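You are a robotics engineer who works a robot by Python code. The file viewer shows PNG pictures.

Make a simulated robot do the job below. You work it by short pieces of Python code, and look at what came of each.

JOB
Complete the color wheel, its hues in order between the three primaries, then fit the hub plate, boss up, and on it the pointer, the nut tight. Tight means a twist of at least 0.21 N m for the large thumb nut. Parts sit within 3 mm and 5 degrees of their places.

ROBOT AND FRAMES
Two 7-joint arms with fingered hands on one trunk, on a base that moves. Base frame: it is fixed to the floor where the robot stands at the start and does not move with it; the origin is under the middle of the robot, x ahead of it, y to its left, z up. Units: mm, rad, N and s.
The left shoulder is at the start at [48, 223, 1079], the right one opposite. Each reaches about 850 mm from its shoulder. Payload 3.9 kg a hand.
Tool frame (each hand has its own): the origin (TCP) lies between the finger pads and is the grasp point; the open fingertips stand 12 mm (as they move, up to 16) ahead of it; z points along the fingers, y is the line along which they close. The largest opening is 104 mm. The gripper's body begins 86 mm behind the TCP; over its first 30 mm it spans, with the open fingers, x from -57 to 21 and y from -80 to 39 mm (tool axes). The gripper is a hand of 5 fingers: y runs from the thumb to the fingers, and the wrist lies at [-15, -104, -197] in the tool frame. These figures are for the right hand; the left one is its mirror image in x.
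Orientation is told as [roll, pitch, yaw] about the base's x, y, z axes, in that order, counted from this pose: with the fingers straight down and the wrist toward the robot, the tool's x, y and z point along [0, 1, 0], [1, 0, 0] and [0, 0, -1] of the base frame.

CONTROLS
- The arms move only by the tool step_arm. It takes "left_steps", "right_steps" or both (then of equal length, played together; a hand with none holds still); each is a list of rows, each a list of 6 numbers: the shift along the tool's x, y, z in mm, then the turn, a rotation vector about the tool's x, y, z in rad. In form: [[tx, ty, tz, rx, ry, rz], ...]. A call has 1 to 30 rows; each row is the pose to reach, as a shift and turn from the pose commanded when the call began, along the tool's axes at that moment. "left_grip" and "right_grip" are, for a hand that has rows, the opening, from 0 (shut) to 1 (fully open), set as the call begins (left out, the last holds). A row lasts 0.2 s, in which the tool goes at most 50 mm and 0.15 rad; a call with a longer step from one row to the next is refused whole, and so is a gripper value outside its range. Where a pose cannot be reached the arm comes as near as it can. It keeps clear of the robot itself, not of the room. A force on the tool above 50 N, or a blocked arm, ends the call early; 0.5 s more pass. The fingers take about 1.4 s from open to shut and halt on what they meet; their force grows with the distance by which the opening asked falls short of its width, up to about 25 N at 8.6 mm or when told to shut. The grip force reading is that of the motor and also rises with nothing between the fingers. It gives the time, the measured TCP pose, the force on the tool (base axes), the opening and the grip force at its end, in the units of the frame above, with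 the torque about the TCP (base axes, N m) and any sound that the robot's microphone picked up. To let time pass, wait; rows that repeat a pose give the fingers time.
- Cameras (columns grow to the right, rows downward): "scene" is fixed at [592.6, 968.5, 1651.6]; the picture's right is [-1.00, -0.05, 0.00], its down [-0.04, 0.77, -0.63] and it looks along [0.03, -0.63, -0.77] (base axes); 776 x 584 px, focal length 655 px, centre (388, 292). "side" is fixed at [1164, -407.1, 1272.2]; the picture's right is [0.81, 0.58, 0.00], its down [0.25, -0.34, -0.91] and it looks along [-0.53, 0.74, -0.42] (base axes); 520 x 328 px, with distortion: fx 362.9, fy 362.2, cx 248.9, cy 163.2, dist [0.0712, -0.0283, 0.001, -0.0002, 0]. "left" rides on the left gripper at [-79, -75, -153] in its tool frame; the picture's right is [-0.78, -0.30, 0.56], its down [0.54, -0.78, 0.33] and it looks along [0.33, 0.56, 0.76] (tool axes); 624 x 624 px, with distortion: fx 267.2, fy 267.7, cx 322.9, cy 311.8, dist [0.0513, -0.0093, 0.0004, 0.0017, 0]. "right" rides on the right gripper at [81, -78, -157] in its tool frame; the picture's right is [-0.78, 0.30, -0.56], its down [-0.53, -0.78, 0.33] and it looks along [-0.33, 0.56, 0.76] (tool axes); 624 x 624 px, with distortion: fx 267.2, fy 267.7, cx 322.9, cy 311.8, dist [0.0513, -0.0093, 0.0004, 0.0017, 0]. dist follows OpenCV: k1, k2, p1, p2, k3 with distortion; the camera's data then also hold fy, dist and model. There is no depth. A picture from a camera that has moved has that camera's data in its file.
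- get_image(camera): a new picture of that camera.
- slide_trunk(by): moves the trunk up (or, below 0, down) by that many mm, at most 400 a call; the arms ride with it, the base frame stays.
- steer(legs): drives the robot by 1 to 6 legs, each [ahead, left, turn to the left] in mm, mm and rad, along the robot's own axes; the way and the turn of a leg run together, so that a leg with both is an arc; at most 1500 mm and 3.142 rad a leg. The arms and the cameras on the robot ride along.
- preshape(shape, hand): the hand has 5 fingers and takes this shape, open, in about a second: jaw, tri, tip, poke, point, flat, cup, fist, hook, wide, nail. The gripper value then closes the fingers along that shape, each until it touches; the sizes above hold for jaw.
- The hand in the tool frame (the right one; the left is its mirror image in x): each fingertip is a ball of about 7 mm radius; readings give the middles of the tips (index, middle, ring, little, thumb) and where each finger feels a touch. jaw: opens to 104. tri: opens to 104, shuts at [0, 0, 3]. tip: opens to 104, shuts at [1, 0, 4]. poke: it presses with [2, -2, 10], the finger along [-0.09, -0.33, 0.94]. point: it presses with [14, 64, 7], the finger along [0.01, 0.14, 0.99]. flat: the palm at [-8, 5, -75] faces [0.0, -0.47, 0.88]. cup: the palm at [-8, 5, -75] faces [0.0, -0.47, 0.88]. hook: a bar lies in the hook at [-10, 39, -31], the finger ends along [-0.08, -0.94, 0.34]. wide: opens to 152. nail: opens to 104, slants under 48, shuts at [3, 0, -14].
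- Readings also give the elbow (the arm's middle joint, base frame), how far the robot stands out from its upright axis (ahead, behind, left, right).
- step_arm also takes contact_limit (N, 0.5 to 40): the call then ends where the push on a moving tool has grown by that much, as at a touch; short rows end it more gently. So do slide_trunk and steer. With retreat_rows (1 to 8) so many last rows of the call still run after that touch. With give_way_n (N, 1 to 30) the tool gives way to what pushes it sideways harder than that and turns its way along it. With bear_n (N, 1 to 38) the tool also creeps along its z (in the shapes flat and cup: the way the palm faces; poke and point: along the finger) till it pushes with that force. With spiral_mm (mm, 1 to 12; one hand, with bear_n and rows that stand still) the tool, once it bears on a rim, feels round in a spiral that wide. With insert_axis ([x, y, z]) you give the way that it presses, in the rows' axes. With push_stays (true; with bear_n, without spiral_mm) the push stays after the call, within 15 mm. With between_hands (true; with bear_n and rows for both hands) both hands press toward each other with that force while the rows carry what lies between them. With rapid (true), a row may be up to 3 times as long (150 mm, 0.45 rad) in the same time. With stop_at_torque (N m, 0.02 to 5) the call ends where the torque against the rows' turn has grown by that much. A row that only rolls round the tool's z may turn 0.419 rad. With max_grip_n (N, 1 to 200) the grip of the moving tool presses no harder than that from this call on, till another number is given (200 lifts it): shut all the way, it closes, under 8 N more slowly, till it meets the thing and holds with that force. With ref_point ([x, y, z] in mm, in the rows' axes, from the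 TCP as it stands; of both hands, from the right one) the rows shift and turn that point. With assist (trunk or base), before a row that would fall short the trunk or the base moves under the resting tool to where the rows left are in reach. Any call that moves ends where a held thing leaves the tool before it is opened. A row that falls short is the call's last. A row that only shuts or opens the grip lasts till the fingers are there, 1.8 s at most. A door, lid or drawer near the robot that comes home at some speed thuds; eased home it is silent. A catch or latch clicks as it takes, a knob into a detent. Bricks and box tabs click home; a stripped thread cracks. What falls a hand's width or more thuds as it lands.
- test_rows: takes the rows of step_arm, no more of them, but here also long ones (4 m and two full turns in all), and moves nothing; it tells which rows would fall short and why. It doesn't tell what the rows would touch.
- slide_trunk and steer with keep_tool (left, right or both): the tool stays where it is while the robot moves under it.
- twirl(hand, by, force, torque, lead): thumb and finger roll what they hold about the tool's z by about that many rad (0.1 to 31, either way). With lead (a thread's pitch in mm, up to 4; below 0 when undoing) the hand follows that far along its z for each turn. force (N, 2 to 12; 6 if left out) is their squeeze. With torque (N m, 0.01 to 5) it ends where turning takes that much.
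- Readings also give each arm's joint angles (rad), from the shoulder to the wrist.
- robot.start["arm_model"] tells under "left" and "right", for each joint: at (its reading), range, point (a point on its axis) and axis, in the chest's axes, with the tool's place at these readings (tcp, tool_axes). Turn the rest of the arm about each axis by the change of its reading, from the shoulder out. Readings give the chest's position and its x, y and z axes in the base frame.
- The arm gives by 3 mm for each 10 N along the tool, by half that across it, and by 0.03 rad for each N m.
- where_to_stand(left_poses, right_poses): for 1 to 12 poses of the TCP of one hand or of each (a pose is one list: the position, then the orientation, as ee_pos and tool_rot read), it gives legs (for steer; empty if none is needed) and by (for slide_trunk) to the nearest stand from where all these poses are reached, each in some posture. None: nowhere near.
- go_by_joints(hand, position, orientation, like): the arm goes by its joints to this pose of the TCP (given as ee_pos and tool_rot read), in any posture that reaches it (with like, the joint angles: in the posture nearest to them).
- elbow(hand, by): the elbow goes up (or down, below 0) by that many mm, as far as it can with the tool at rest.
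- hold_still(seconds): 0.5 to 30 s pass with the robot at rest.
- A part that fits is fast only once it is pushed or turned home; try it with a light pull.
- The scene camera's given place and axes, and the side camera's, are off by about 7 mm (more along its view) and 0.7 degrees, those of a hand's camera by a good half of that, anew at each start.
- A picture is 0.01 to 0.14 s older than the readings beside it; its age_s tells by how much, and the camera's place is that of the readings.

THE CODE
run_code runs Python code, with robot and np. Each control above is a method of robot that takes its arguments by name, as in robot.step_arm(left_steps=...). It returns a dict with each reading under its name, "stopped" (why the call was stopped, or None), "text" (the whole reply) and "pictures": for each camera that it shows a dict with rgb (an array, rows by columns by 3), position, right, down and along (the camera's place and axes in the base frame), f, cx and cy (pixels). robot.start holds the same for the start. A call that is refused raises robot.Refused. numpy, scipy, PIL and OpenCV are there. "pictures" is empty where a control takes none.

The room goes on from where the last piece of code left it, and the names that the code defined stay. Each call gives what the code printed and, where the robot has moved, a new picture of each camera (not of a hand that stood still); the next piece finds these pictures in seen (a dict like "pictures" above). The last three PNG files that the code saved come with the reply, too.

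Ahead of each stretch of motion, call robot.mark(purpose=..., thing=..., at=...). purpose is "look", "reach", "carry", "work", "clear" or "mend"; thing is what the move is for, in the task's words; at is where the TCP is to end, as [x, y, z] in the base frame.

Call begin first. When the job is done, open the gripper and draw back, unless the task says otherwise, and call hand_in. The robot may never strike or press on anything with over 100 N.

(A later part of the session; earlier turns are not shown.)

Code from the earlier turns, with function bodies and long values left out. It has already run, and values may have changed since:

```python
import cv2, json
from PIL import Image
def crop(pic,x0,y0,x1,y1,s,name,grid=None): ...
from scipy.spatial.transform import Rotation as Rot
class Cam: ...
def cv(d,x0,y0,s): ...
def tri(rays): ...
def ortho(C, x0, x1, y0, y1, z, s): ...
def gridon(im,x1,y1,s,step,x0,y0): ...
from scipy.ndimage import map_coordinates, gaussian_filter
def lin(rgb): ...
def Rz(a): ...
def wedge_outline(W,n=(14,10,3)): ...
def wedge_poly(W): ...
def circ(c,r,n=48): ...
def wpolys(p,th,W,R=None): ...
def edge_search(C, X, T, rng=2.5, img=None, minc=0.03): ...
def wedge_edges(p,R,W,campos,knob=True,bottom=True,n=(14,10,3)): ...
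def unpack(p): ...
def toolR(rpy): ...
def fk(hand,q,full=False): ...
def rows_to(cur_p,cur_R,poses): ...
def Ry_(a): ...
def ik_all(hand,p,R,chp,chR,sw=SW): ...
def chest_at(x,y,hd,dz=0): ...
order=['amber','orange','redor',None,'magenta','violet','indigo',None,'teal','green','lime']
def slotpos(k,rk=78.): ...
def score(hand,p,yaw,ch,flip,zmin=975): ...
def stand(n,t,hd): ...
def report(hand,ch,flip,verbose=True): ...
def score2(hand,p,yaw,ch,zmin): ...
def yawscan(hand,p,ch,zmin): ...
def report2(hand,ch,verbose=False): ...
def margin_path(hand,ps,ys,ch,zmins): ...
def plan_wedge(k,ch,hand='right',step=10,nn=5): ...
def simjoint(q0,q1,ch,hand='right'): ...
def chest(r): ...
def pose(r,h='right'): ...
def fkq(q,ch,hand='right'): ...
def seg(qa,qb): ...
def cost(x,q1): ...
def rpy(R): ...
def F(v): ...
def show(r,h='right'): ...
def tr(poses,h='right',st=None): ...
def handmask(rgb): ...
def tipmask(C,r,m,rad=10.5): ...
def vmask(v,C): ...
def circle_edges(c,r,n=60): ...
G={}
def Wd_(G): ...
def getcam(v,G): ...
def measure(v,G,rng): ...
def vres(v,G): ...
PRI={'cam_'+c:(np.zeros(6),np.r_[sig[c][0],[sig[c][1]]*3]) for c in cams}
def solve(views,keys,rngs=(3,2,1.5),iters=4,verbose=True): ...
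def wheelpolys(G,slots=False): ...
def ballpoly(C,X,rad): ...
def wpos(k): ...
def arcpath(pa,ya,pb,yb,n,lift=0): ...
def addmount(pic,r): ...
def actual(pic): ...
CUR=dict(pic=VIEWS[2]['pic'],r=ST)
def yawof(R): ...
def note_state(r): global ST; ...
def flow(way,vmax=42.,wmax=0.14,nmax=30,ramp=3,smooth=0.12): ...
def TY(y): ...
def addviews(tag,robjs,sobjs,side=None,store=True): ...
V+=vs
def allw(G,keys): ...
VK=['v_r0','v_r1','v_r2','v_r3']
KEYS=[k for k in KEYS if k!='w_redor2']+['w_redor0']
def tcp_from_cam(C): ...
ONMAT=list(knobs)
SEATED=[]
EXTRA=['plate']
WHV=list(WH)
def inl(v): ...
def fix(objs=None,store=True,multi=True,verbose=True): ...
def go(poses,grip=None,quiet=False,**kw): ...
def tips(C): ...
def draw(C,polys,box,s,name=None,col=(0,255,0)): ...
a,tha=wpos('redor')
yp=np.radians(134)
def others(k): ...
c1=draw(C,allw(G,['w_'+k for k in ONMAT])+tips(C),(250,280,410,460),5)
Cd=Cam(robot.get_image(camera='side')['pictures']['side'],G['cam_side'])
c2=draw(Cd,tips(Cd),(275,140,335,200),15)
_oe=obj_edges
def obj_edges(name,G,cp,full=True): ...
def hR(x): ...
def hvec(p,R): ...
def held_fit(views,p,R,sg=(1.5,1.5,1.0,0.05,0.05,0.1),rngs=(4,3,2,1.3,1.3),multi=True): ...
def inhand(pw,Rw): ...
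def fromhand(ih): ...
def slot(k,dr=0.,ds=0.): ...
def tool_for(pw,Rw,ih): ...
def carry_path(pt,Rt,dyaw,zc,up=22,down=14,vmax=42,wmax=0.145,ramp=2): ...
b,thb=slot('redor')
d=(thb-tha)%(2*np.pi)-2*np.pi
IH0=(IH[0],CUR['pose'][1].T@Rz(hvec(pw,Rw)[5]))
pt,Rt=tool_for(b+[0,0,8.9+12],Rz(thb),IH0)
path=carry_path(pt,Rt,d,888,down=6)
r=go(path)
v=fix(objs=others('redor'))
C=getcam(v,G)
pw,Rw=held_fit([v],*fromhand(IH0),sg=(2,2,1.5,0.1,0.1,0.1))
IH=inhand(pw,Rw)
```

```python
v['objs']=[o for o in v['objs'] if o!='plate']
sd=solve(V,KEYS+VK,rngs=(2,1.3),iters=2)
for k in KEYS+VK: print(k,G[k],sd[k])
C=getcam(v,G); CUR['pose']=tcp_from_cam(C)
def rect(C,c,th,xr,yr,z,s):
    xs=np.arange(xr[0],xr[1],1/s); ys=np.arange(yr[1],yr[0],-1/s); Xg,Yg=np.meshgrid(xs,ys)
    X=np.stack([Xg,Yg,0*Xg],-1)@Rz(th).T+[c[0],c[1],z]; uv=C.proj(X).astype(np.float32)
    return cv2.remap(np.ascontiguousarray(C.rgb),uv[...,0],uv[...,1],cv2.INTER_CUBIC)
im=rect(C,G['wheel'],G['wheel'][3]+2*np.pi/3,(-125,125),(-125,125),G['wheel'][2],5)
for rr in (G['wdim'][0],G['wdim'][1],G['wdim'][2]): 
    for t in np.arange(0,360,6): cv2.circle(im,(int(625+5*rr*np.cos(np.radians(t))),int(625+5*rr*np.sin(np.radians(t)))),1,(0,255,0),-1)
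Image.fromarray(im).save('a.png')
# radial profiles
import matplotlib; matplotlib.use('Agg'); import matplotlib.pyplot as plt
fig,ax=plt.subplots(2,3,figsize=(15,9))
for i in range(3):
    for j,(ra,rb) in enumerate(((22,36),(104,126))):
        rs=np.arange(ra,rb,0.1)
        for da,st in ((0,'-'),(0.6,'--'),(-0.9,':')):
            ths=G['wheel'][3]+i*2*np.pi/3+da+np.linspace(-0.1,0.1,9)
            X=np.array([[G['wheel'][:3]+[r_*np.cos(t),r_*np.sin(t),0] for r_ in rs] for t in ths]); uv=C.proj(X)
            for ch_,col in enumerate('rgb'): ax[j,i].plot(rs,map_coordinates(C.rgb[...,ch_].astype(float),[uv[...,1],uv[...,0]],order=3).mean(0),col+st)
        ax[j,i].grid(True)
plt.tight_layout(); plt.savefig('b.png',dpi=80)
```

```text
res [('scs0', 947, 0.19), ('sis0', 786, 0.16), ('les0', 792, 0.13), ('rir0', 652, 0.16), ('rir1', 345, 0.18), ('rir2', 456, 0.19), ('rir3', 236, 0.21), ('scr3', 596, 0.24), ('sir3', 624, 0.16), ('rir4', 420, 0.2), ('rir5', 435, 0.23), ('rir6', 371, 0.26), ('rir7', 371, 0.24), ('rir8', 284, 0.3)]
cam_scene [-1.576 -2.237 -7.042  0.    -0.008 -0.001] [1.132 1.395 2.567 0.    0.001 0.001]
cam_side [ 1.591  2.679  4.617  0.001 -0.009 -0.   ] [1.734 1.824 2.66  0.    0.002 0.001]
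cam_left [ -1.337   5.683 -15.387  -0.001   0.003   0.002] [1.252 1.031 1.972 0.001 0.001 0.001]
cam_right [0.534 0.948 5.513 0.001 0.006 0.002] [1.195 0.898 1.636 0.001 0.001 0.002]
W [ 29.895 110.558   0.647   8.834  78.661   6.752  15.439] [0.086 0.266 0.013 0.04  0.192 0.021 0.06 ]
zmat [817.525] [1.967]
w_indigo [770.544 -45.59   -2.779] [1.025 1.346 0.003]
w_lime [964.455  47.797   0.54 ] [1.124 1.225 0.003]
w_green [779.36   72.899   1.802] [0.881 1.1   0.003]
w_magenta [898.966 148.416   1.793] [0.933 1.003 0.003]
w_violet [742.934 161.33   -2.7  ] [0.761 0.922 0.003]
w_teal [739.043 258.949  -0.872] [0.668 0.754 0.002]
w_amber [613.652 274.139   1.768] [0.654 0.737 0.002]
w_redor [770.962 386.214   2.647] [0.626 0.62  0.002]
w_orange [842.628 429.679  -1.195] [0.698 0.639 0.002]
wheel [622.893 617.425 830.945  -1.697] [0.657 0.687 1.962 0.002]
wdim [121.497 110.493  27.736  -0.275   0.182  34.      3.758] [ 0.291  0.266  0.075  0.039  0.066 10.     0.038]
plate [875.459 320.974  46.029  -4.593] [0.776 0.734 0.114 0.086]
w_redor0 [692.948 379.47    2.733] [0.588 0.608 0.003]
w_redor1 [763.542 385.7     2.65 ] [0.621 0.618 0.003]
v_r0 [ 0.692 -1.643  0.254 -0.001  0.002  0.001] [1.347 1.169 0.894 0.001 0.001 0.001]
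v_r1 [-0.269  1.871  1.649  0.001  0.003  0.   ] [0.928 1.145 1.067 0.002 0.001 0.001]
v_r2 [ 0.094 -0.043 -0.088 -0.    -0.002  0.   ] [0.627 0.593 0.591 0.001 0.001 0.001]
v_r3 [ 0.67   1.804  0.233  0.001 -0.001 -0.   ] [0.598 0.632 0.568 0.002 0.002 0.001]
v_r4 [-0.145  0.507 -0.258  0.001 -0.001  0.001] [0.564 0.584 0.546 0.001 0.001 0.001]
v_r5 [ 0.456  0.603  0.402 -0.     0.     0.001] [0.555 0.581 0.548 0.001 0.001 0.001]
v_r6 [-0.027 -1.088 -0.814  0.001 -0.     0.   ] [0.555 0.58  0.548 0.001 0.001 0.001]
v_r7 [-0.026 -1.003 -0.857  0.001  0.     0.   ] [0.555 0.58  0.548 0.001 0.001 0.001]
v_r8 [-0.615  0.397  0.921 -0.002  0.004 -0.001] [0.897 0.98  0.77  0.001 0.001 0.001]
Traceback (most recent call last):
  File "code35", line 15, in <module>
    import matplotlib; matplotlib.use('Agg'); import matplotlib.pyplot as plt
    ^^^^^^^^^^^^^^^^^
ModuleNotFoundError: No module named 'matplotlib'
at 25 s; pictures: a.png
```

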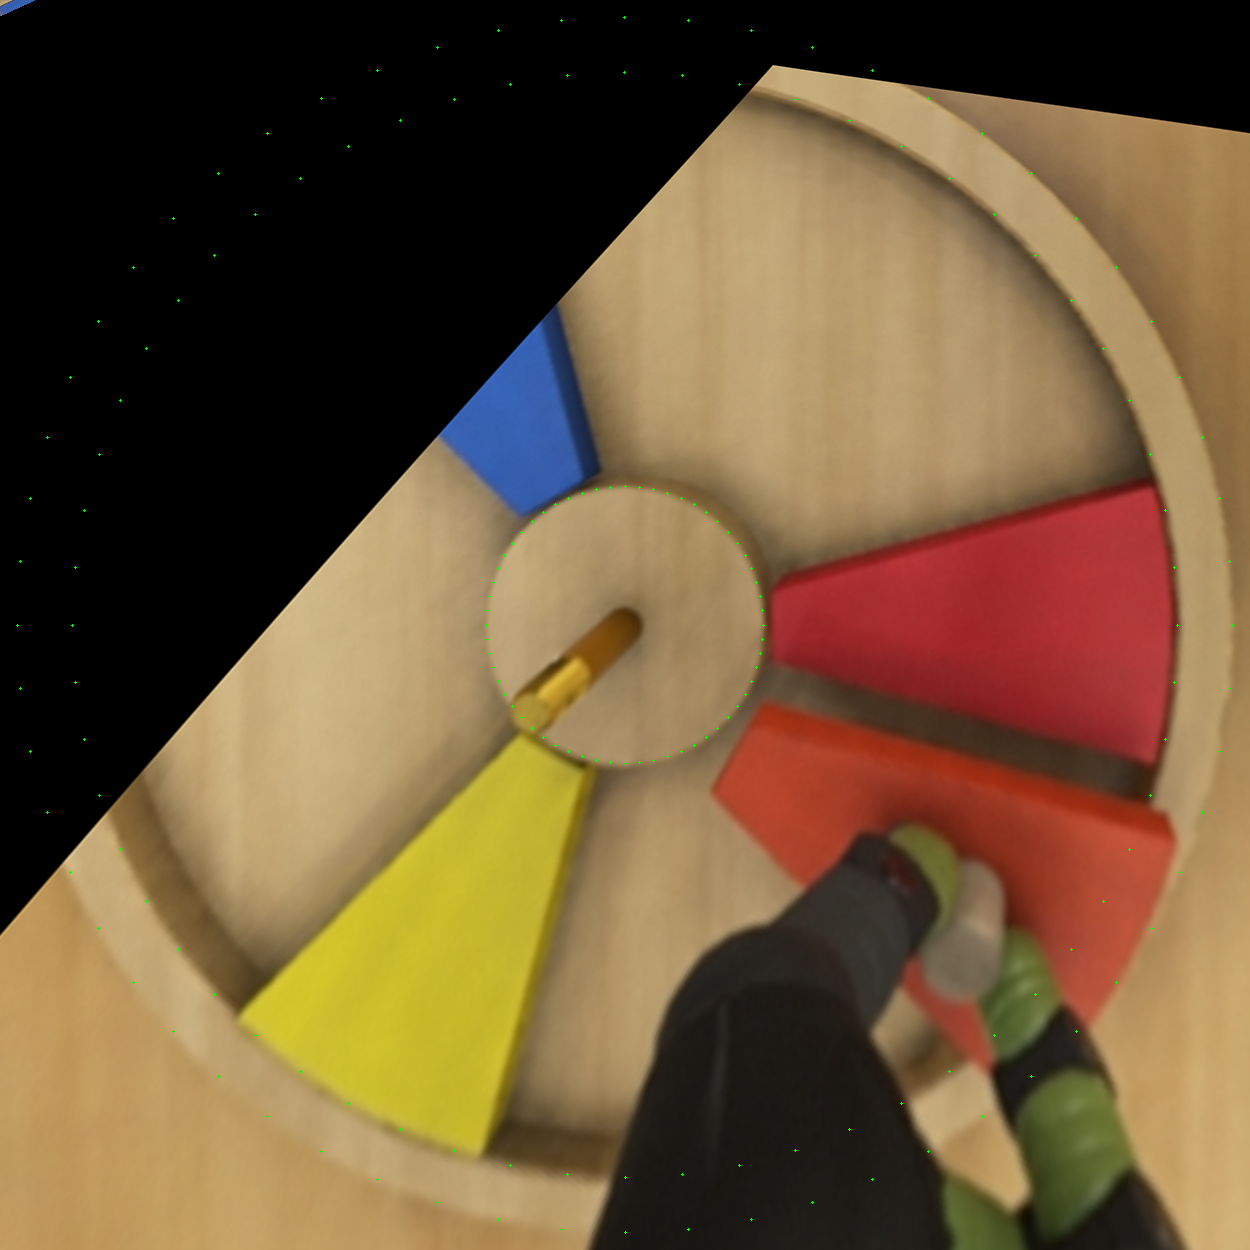

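```python
def prof(C,ths,rs,z=None):
    c=G['wheel'][:3].copy()
    X=np.array([[c+[r_*np.cos(t),r_*np.sin(t),0] for r_ in rs] for t in ths]); uv=C.proj(X)
    return np.stack([map_coordinates(C.rgb[...,k].astype(float),[uv[...,1],uv[...,0]],order=3).mean(0) for k in range(3)],1)
def plot(curves,xs,w=560,h=380,title=''):
    im=np.full((h,w,3),255,np.uint8)
    for x in np.arange(np.ceil(xs[0]),xs[-1]):
        X=int((x-xs[0])/(xs[-1]-xs[0])*w); cv2.line(im,(X,0),(X,h),(220,220,220),1); cv2.putText(im,'%d'%x,(X-10,h-4),0,0.33,(0,0,0),1)
    for y,col,t in curves:
        cv2.polylines(im,[np.c_[(xs-xs[0])/(xs[-1]-xs[0])*w,h-y/255*h].astype(np.int32)],False,col,t,cv2.LINE_AA)
    cv2.putText(im,title,(5,15),0,0.5,(0,0,0),1); return im
rowsim=[]
for ra,rb in ((23,35),(105,117)):
    rs=np.arange(ra,rb,0.1); ims=[]
    for i in range(3):
        cur=[]
        for da,t in ((0,2),(0.5 if i!=0 else -0.4,1)):
            pr=prof(C,G['wheel'][3]+i*2*np.pi/3+da+np.linspace(-0.08,0.08,9),rs); cur+=[(pr[:,k],col,t) for k,col in enumerate([(255,0,0),(0,160,0),(0,0,255)])]
        ims.append(plot(cur,rs,title='prim%d'%i))
    rowsim.append(np.hstack(ims))
Image.fromarray(np.vstack(rowsim)).save('a.png')
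```

```text
at 25 s; pictures: a.png
```

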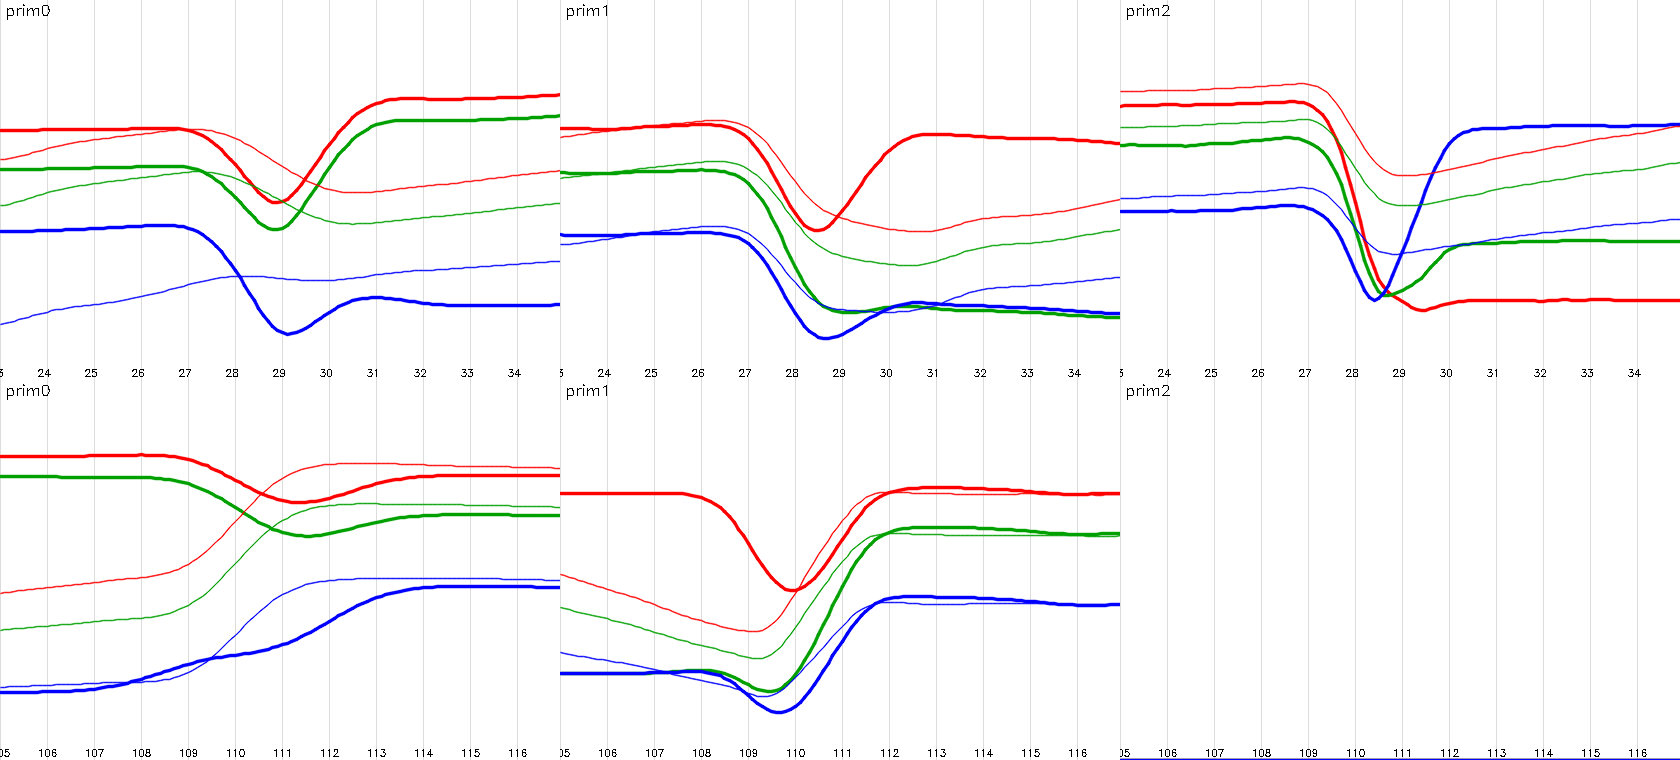

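```python
G['W']=np.array([29.05,109.7,0.43,8.9,77.8,6.6,15.5]); KEYS=[k for k in KEYS if k!='W']
_oe2=obj_edges
def obj_edges(name,G,cp,full=True):
    E,T,vis=_oe2(name,G,cp,full)
    if name.startswith('prim'): vis=vis.copy(); vis[28:]=False
    return E,T,vis
sd=solve(V,KEYS+VK,rngs=(1.3,),iters=3)
for k in ('wheel','wdim','zmat','cam_right'): print(k,G[k])
print('old',tcp_from_cam(getcam(v,G))[0])
def fresh():
    CUR['pic']=robot.get_image(camera='right')['pictures']['right']
def wheelobjs(): return ['s_'+j for j in SEATED]+WHV
def held_mask_setup(ih): CUR['held']=ih
def vmask(v,C):
    if v['cam']!='right': return v.get('mask')
    m=tipmask(C,v['r'],handmask(v['pic']['rgb'])); m=cv2.dilate(m,np.ones((5,5),np.uint8))
    if v.get('held') is not None and not any(o.startswith('h_') for o in v['objs']):
        p,R=tcp_from_cam(C); pw=p+R@v['held'][0]; Rw=R@v['held'][1]; P=np.vstack(wpolys(pw,0,Wd_(G),Rw)); m2=np.zeros_like(m)
        cv2.fillConvexPoly(m2,cv2.convexHull(C.proj(P).round().astype(np.int32)),1); m|=cv2.dilate(m2,np.ones((7,7),np.uint8))
    return m
def look_held(k,multi=True,name='a.png',dr=0,ds=0):
    global IH
    b,thb=slot(k,dr,ds); CUR['held']=IH
    v=fix(objs=wheelobjs(),multi=multi); C=getcam(v,G)
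    pw,Rw=held_fit([v],*fromhand(IH),sg=(1.5,1.5,0.6,0.02,0.02,0.06),multi=multi); IH=inhand(pw,Rw); CUR['held']=IH
    e=Rz(-thb)@(pw-b); x=hvec(pw,Rw); ang=np.degrees([*(Rz(-thb)@np.r_[x[3:5],0])[:2],(x[5]-thb+np.pi)%(2*np.pi)-np.pi])
    print('IH',IH[0].round(2),'| err radial,side,z',e.round(2),'tilt,tilt,yaw deg',ang.round(2))
    draw(C,wpolys(pw,0,Wd_(G),Rw)+wheelpolys(G)+allw(G,['s_'+j for j in SEATED])+[b+wedge_poly(Wd_(G))@Rz(thb).T],(190,260,430,490),5,name)
    return e,ang
fresh(); e,ang=look_held('redor')
b,thb=slot('redor'); pt,Rt=tool_for(b+[0,0,8.9+2.2],Rz(thb),IH); p,R=CUR['pose']; print(pt-p,Rot.from_matrix(Rt@R.T).as_rotvec())
def lerp(p,R,pt,Rt,fx,fz):
    rv=Rot.from_matrix(Rt@R.T).as_rotvec(); return [(p+(pt-p)*[a,a,z],Rot.from_rotvec(rv*a).as_matrix()@R) for a,z in zip(fx,fz)]
r=go(lerp(p,R,pt,Rt,(0.6,1,1),(0.4,0.8,1)),contact_limit=3); e,ang=look_held('redor',multi=False)
```

```text
res [('scs0', 913, 0.17), ('sis0', 756, 0.16), ('les0', 779, 0.13), ('rir0', 657, 0.16), ('rir1', 337, 0.22), ('rir2', 427, 0.16), ('rir3', 236, 0.21), ('scr3', 561, 0.22), ('sir3', 624, 0.16), ('rir4', 389, 0.18), ('rir5', 395, 0.2), ('rir6', 334, 0.2), ('rir7', 332, 0.22), ('rir8', 258, 0.25)]
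wheel [623.098 617.75  830.966  -1.697]
wdim [121.668 110.577  27.764  -0.45   -0.001  34.      3.754]
zmat [817.383]
cam_right [0.453 1.052 5.401 0.001 0.007 0.002]
old [702.425 606.793 863.689]
fix r9 [-0.227  0.25   0.536 -0.     0.001  0.001] tcp [702.44 606.85 863.73] [-0.007 -0.011 -0.434] {'prim0': (28, 28), 'prim1': (21, 28), 'prim2': (10, 10), 'rimo': (25, 27), 'rimi': (8, 16), 'hubc': (22, 22), 'stud': (12, 12)}
held [702.119 606.372 850.125   0.007  -0.008  -0.127] sd [0.081 0.153 0.259 0.009 0.01  0.006] [(56, 62)]
IH [-0.48 -0.25 13.61] | err radial,side,z [ 2.02 -1.36 19.16] tilt,tilt,yaw deg [ 0.43 -0.41 -0.08]
[-1.727  1.696 -8.065] [-0.007  0.008  0.001]
stopped: None | t 25.6 pos [698.8, 609.0, 856.9] rot [-0.016, -0.003, -0.434] F [0.1, -0.2, 0.6] M [0.03, 0.03, 0.01] gap 8.6 ff 9.6
   q [1.899, 0.316, -2.086, 1.049, 1.368, -1.541, 1.988] elbow [551.3, 353.1, 1133.9] chest [84.8, 300.4, 1083.9]
   >> right_touch: [[-0.1, 6.5, 3.6], -, -, -, [0.4, -7.6, 3.3]]
   >> right joints allow a turn about the tool's z of: [0.524, -2.793]
fix r10 [-0.875  1.218  0.787 -0.002  0.001 -0.002] tcp [700.15 609.05 855.45] [-0.017 -0.    -0.434] {'prim0': (28, 28), 'prim1': (10, 14), 'prim2': (10, 10), 'rimo': (27, 31), 'rimi': (11, 15), 'hubc': (19, 19), 'stud': (12, 12)}
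held [700.113 608.094 841.414  -0.033   0.024  -0.142] sd [0.078 0.161 0.277 0.008 0.01  0.006] [(64, 66)]
IH [-0.64  0.36 14.05] | err radial,side,z [-0.18  0.09 10.45] tilt,tilt,yaw deg [-2.05  1.14 -0.92]
at 26 s; pictures: scene, right, side, a.png
```

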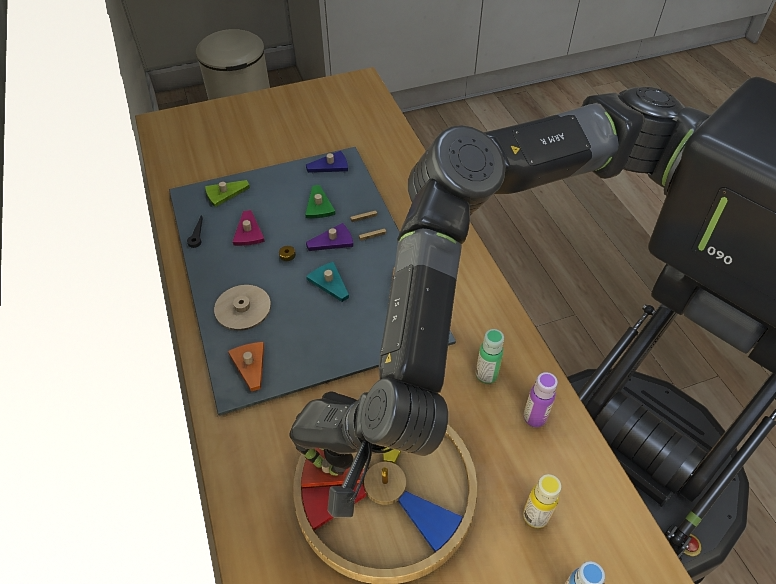

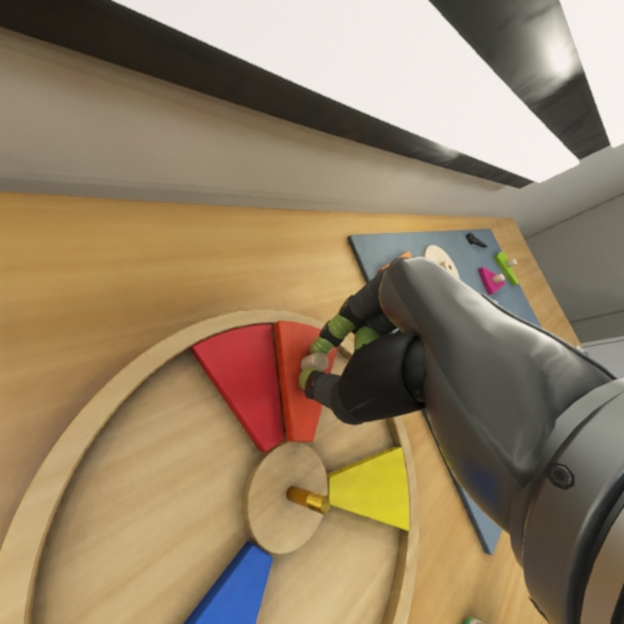

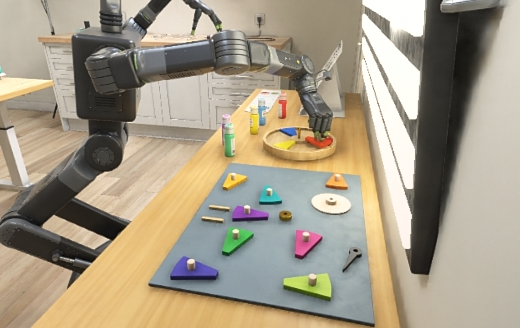

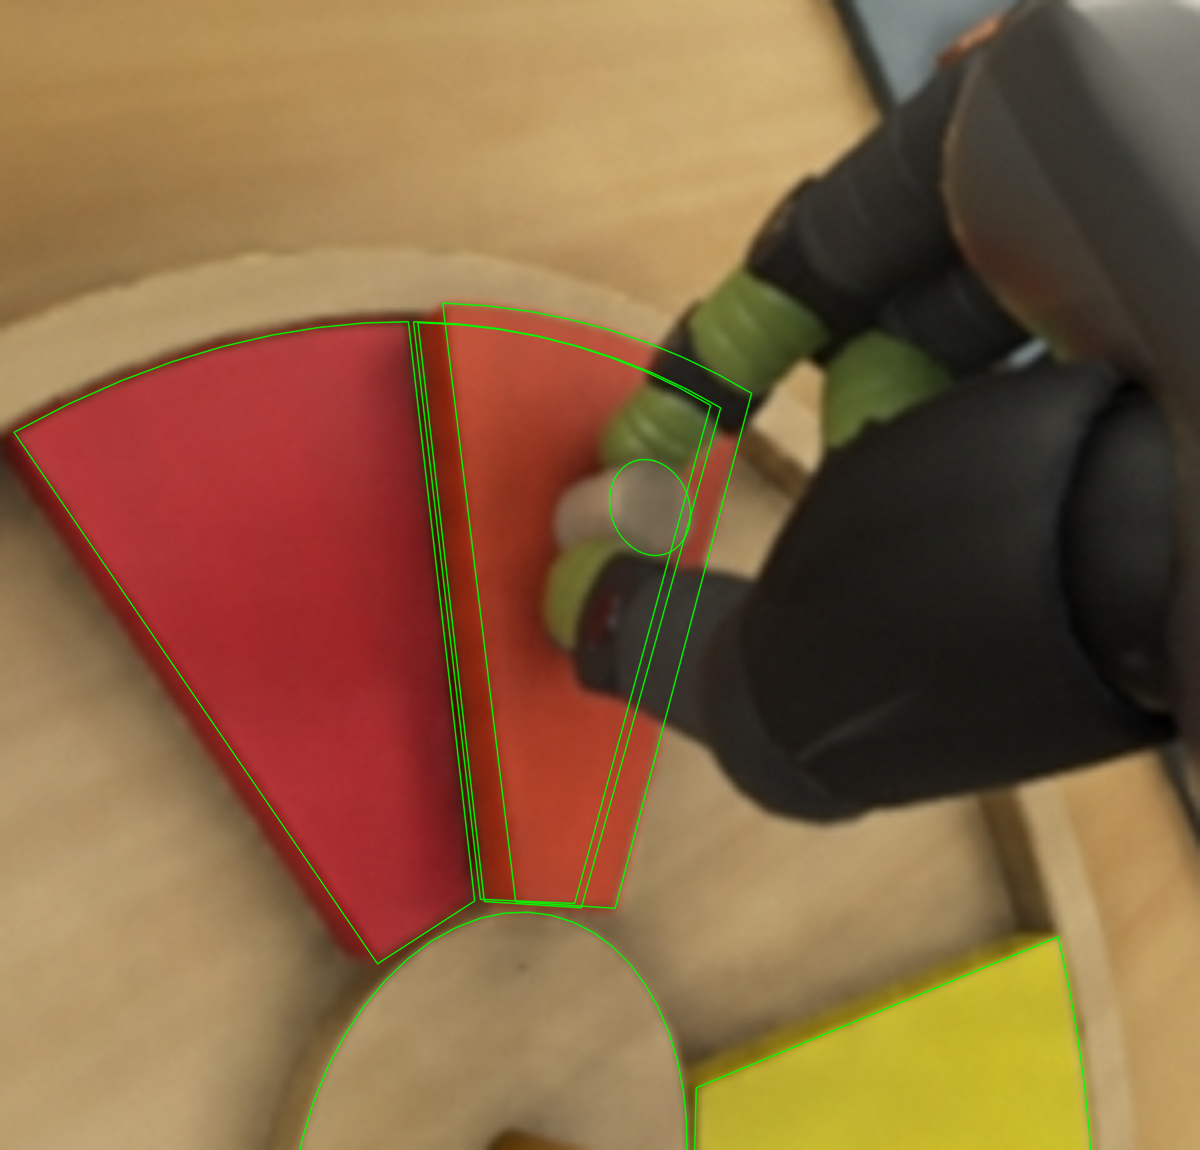

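```python
def look_held(k,multi=False,name='a.png',dr=0,ds=0,sg=(1.0,1.0,0.25,0.004,0.004,0.03),refix=True):
    global IH
    b,thb=slot(k,dr,ds); CUR['held']=IH0
    v=fix(objs=wheelobjs(),multi=multi) if refix else CUR['view']; C=getcam(v,G)
    pw,Rw=held_fit([v],*fromhand(IH0),sg=sg,rngs=(2.5,1.5,1.3),multi=multi); IH=inhand(pw,Rw)
    e=Rz(-thb)@(pw-b); x=hvec(pw,Rw); ang=np.degrees([*(Rz(-thb)@np.r_[x[3:5],0])[:2],(x[5]-thb+np.pi)%(2*np.pi)-np.pi])
    print('IH',IH[0].round(2),'dIH',(IH[0]-IH0[0]).round(2),np.degrees(Rot.from_matrix(IH[1]@IH0[1].T).as_rotvec()).round(2),'| err radial,side,z',e.round(2),'tilt,tilt,yaw deg',ang.round(2))
    draw(C,wpolys(pw,0,Wd_(G),Rw)+wheelpolys(G)+allw(G,['s_'+j for j in SEATED])+[b+wedge_poly(Wd_(G))@Rz(thb).T],(190,260,430,490),4,name)
    return e,ang
v7=[w for w in V if w['tag']=='r7'][0]; keep=CUR['pose']; CUR['pose']=tcp_from_cam(getcam(v7,G)); a,tha=wpos('redor')
pw,Rw=held_fit([v7],a,Rz(tha),sg=(1,1,0.1,0.001,0.001,0.03),multi=False); IH0=inhand(pw,Rw); CUR['pose']=keep; print(IH0[0])
e,ang=look_held('redor',refix=False)
b,thb=slot('redor'); pt,Rt=tool_for(b+[0,0,-1.5],Rz(thb),IH); p,R=CUR['pose']; print(pt-p,Rot.from_matrix(Rt@R.T).as_rotvec())
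r=go(lerp(p,R,pt,Rt,(1,1,1,1,1,1),(0.05,0.25,0.5,0.72,0.88,1)),contact_limit=2.5); print(r['text'].split('\n')[0]); e,ang=look_held('redor')
```

```text
held [771.469 385.938 817.367   0.      0.      2.646] sd [0.065 0.065 0.093 0.001 0.001 0.002] [(67, 67)]
[-0.245 -0.837 13.621]
held [700.001 608.193 841.5    -0.016   0.009  -0.132] sd [0.076 0.109 0.181 0.004 0.004 0.003] [(63, 66)]
IH [-0.6   0.22 13.96] dIH [-0.35  1.05  0.34] [ 0.03 -0.27  0.38] | err radial,side,z [-0.31  0.18 10.53] tilt,tilt,yaw deg [-0.95  0.4  -0.36]
[  0.153  -0.433 -12.022] [ 0.016 -0.009  0.006]
stopped: None | t 27.2 pos [700.0, 608.5, 845.2] rot [0.004, -0.004, -0.425] F [-0.1, 0.3, 0.4] M [0.0, 0.0, -0.02] gap 8.6 ff 10.1
   q [1.883, 0.33, -2.086, 1.079, 1.344, -1.513, 2.018] elbow [551.6, 347.9, 1125.7] chest [84.5, 300.3, 1083.9]
   >> right_touch: [[0.8, 6.7, 3.3], -, -, -, [0.2, -6.3, 2.4]]
   >> right joints allow a turn about the tool's z of: [0.524, -2.793]
time_s: 27.2
fix r11 [-1.055 -0.215  0.645 -0.    -0.    -0.002] tcp [700.04 608.68 843.93] [ 0.003 -0.002 -0.424] {'prim0': (27, 28), 'prim1': (7, 14), 'prim2': (8, 8), 'rimo': (27, 29), 'rimi': (7, 15), 'hubc': (19, 19), 'stud': (12, 12)}
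held [699.159 608.511 830.81    0.005  -0.005  -0.143] sd [0.077 0.136 0.187 0.004 0.004 0.004] [(29, 45)]
IH [-0.55 -0.75 13.12] dIH [-0.3   0.09 -0.5 ] [-0.14 -0.01  1.53] | err radial,side,z [-1.18  0.39 -0.16] tilt,tilt,yaw deg [ 0.3  -0.27 -0.97]
at 27 s; pictures: scene, right, side, a.png
```

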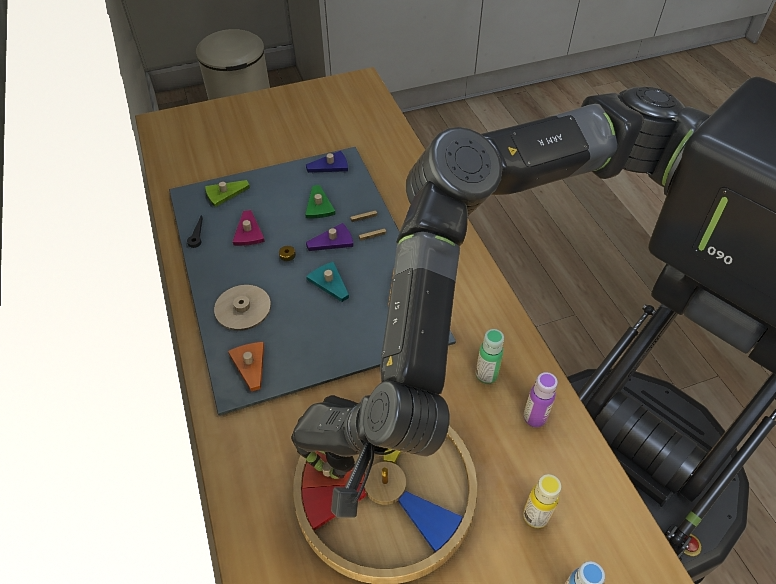

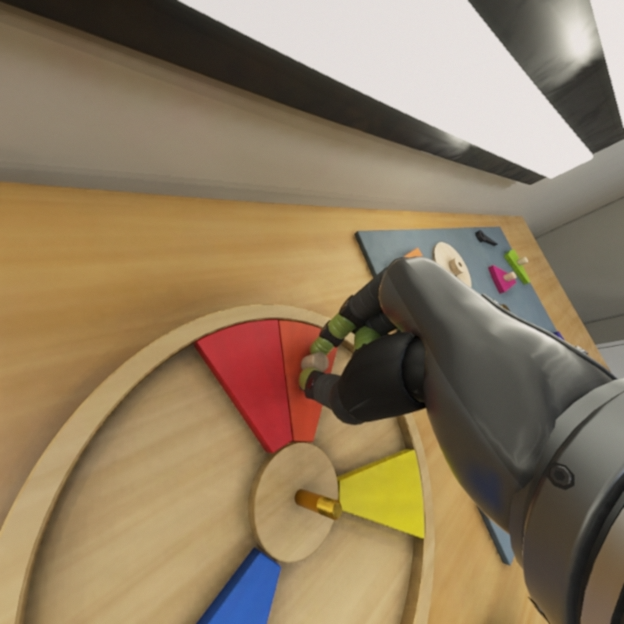

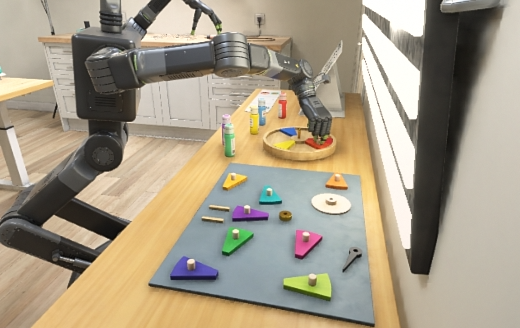

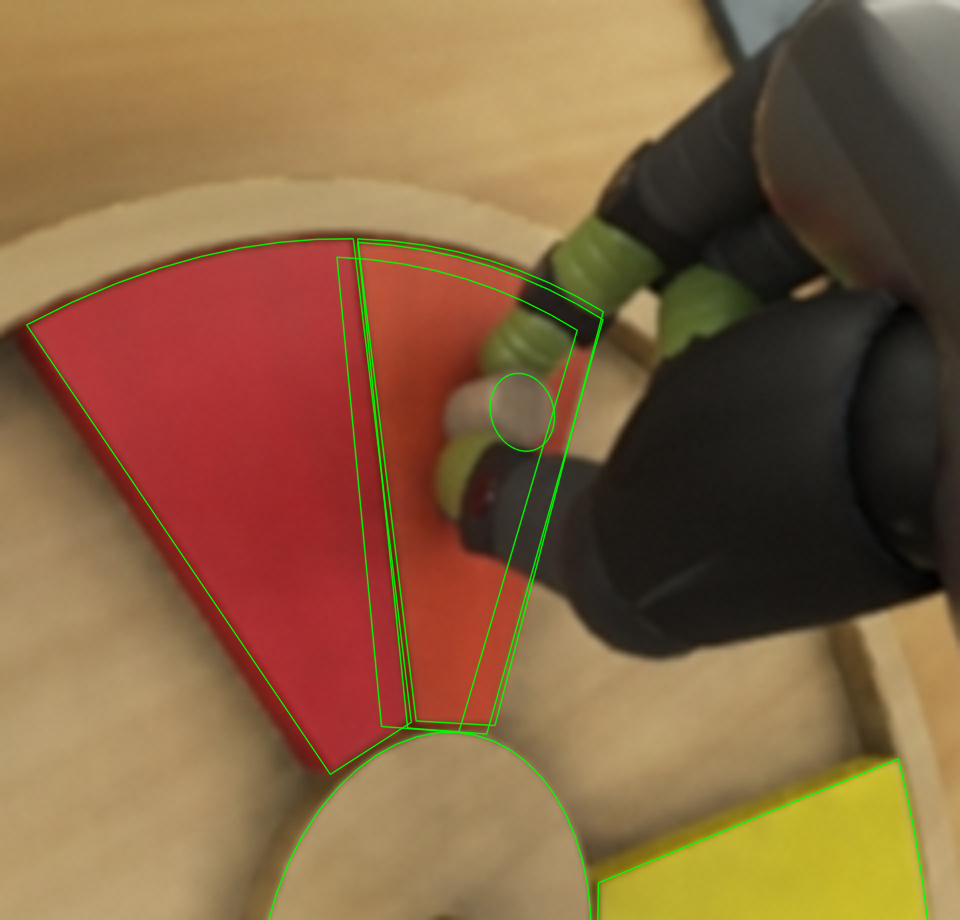

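```python
crop(CUR['pic'],230,300,350,460,7,'a.png')
def test_cycle(k,yp,dd,zc=900):
    p,R=CUR['pose']; y0=yawof(R); y0=y0 if y0>-2.0 else y0+2*np.pi
    a,tha=wpos(k); b,thb=slot(k); A=p.copy(); A[2]=zc
    path=[(A,R)]+arcpath(A,y0,np.r_[a[:2],zc-20],yp,7)+[(a+[0,0,14],TY(yp)),(np.r_[a[:2],zc-30],TY(yp))]+arcpath(np.r_[a[:2],zc-30],yp,np.r_[b[:2],zc-20],yp+dd,10,20)+[(b+[0,0,14],TY(yp+dd))]
    return tr(path)
def options(k,yaws):
    a,tha=wpos(k); b,thb=slot(k); d=(thb-tha)%(2*np.pi)
    for y in yaws:
        yp=np.radians(y); dd=d if y+np.degrees(d)<200 else d-2*np.pi
        s=test_cycle(k,yp,dd); print(k,y,round(y+np.degrees(dd)),s.replace('right hand would fall short','SHORT').replace('(1 is at the shoulder)','')[:150])
options('lime',(-45,-35,-25,-15)); options('orange',(-25,0)); options('magenta',(20,40,55)); options('teal',(100,125)); options('amber',(110,135)); options('violet',(95,115)); options('indigo',(60,80)); options('green',(-20,20,60))
```

```text
lime -45 157 SHORT: row 20, 21 (row 20: joint 3, 7 at its end ; short by 20.0 mm and 1.868 rad; another posture of the arm reaches the last pose; with assist the r
lime -35 167 SHORT: row 20, 21 (row 20: joint 3, 7 at its end ; short by 19.0 mm and 1.676 rad; another posture of the arm reaches the last pose; with assist the r
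lime -25 177 SHORT: row 19, 20, 21 (row 19: joint 3, 7 at its end ; short by 20.0 mm and 1.798 rad; another posture of the arm reaches the last pose; with assist t
lime -15 187 SHORT: row 19, 20, 21 (row 19: joint 3, 7 at its end ; short by 18.0 mm and 1.641 rad; another posture of the arm reaches the last pose; with assist t
orange -25 6 every row is in reach
orange 0 31 every row is in reach
magenta 20 -30 every row is in reach
magenta 40 -10 every row is in reach
magenta 55 5 every row is in reach
teal 100 -37 every row is in reach
teal 125 -12 every row is in reach
amber 110 -59 every row is in reach
amber 135 -34 every row is in reach
violet 95 -28 every row is in reach
violet 115 -8 every row is in reach
indigo 60 -28 every row is in reach
indigo 80 -8 every row is in reach
green -20 80 every row is in reach
green 20 120 every row is in reach
green 60 160 SHORT: row 20, 21 (row 20: joint 3, 7 at its end ; short by 17.0 mm and 1.833 rad; another posture of the arm reaches the last pose; with assist the r
at 27 s; pictures: scene, side, a.png
```

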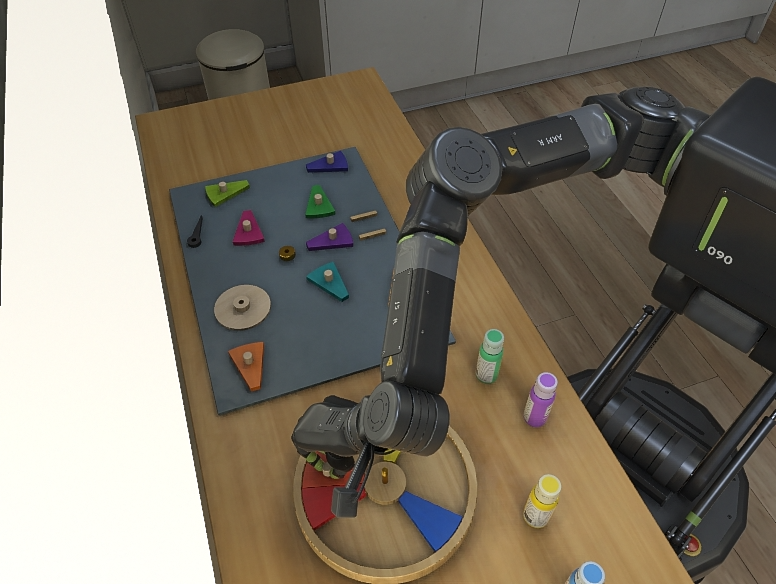

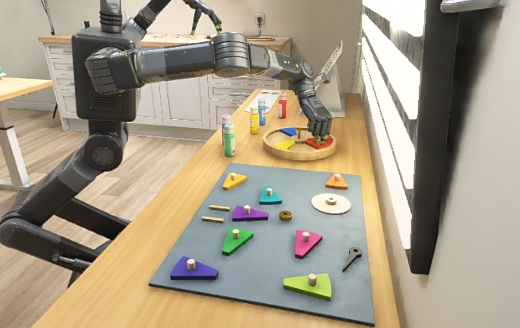

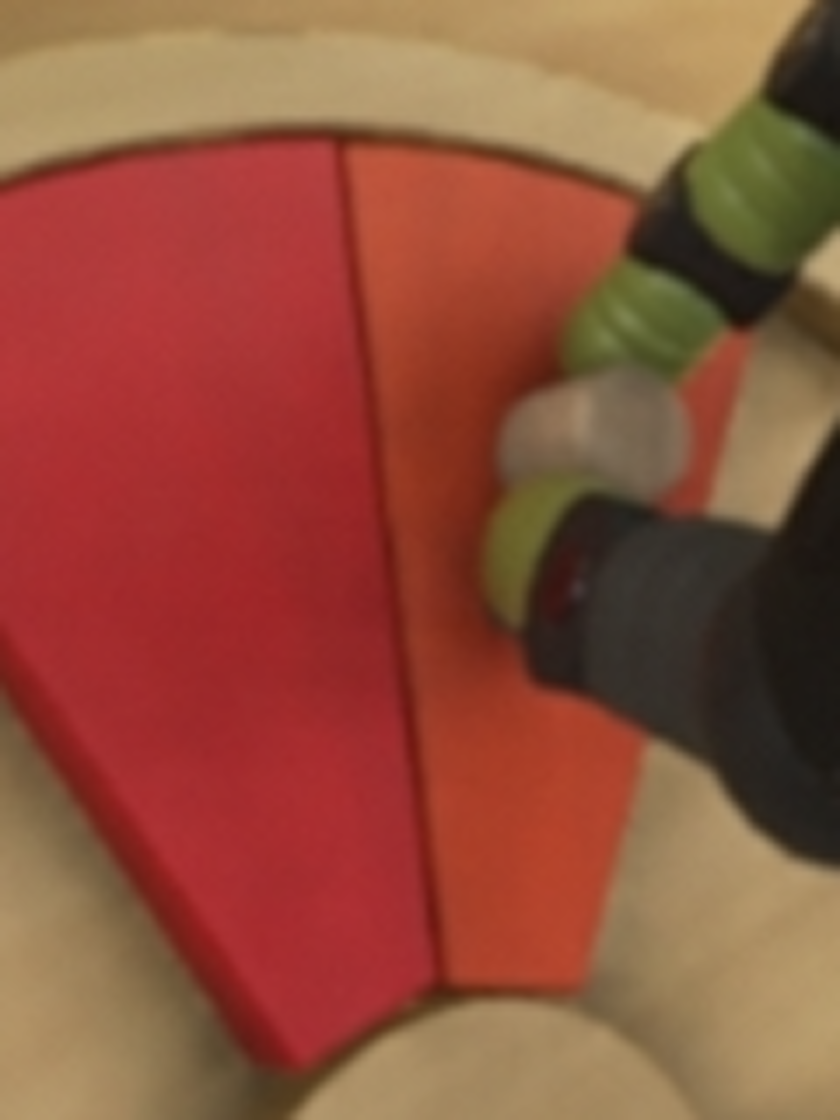

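```python
def rows_to(cur_p,cur_R,poses):
    out=[];prev=np.zeros(3)
    for p,R in poses:
        rv=Rot.from_matrix(cur_R.T@R).as_rotvec(); n=np.linalg.norm(rv)
        if n>1e-6:
            alt=rv*(1-2*np.pi/n)
            if np.linalg.norm(alt-prev)<np.linalg.norm(rv-prev): rv=alt
        prev=rv; out.append(F(np.r_[cur_R.T@(p-cur_p),rv]))
    return out
NAME=dict(redor='red-orange wedge',orange='orange wedge',amber='yellow-orange wedge',magenta='red-violet wedge',violet='violet wedge',indigo='blue-violet wedge',teal='blue-green wedge',green='green wedge',lime='yellow-green wedge')
GZ=14.4
def still(grip,**kw):
    r=robot.step_arm(right_steps=[[0,0,0,0,0,0]],right_grip=float(grip),**kw); note_state(r); return r
def release(k):
    p,R=CUR['pose']; robot.mark(purpose="clear",thing=NAME[k],at=F(p))
    r=still(0.25); print('open',r['right_finger_gap'],r['right_force'],r.get('right_touch'))
    b,thb=slot(k); G['s_'+k]=np.r_[b[:2],thb]; PRI['s_'+k]=(G['s_'+k].copy(),np.array([1.,1,0.02])); ONMAT.remove(k); SEATED.append(k); CUR['held']=None
def unwrap_yaw(y): return y if y>-2.0 else y+2*np.pi
def reach(k,yp,zc=885,hover=31):
    a,tha=wpos(k); p,R=CUR['pose']; d=yp-unwrap_yaw(yawof(R))
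    path=carry_path(a+[0,0,hover],TY(yp),d,zc,up=22,down=10); s=tr(path); print(len(path),s)
    assert s.startswith('every')
    robot.mark(purpose="reach",thing=NAME[k],at=F(a+[0,0,GZ]))
    return go(path,grip=0.3)
def look_pick(k):
    v=fix(); C=getcam(v,G); key='w_'+k; i=inl(v).get(key,(0,1))
    draw(C,allw(G,['w_'+j for j in ONMAT])+tips(C),(190,270,430,500),4,'a.png')
    print('offset from knob',(CUR['pose'][0]-wpos(k)[0]).round(2),'inliers',i)
    return i[0]>0.65*i[1] and i[0]>20
release('redor')
yp=np.radians(-10); r=reach('orange',yp); ok=look_pick('orange')
```

```text
open 26.5 [-0.2, -0.1, -0.8] None
8 every row is in reach
stopped: None | t 31.5 pos [840.8, 427.4, 847.6] rot [-0.005, 0.002, -0.181] F [0.1, -0.3, 0.3] M [0.02, 0.04, 0.02] gap 31.3 ff 0.1
   q [1.957, 0.892, -2.108, 1.292, 1.152, -1.216, 1.552] elbow [600.7, 174.4, 1122.5] chest [85.3, 297.7, 1082.8]
   >> right joints allow a turn about the tool's z of: [1.047, -1.92]
fix r12 [-0.196  0.564 -0.62   0.004 -0.001  0.   ] tcp [841.99 428.29 848.54] [-0.004  0.001 -0.18 ] {'w_violet': (27, 31), 'w_teal': (58, 71), 'w_orange': (44, 46)}
offset from knob [-1.06 -1.48 31.16] inliers (44, 46)
at 32 s; pictures: scene, right, side, a.png
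```

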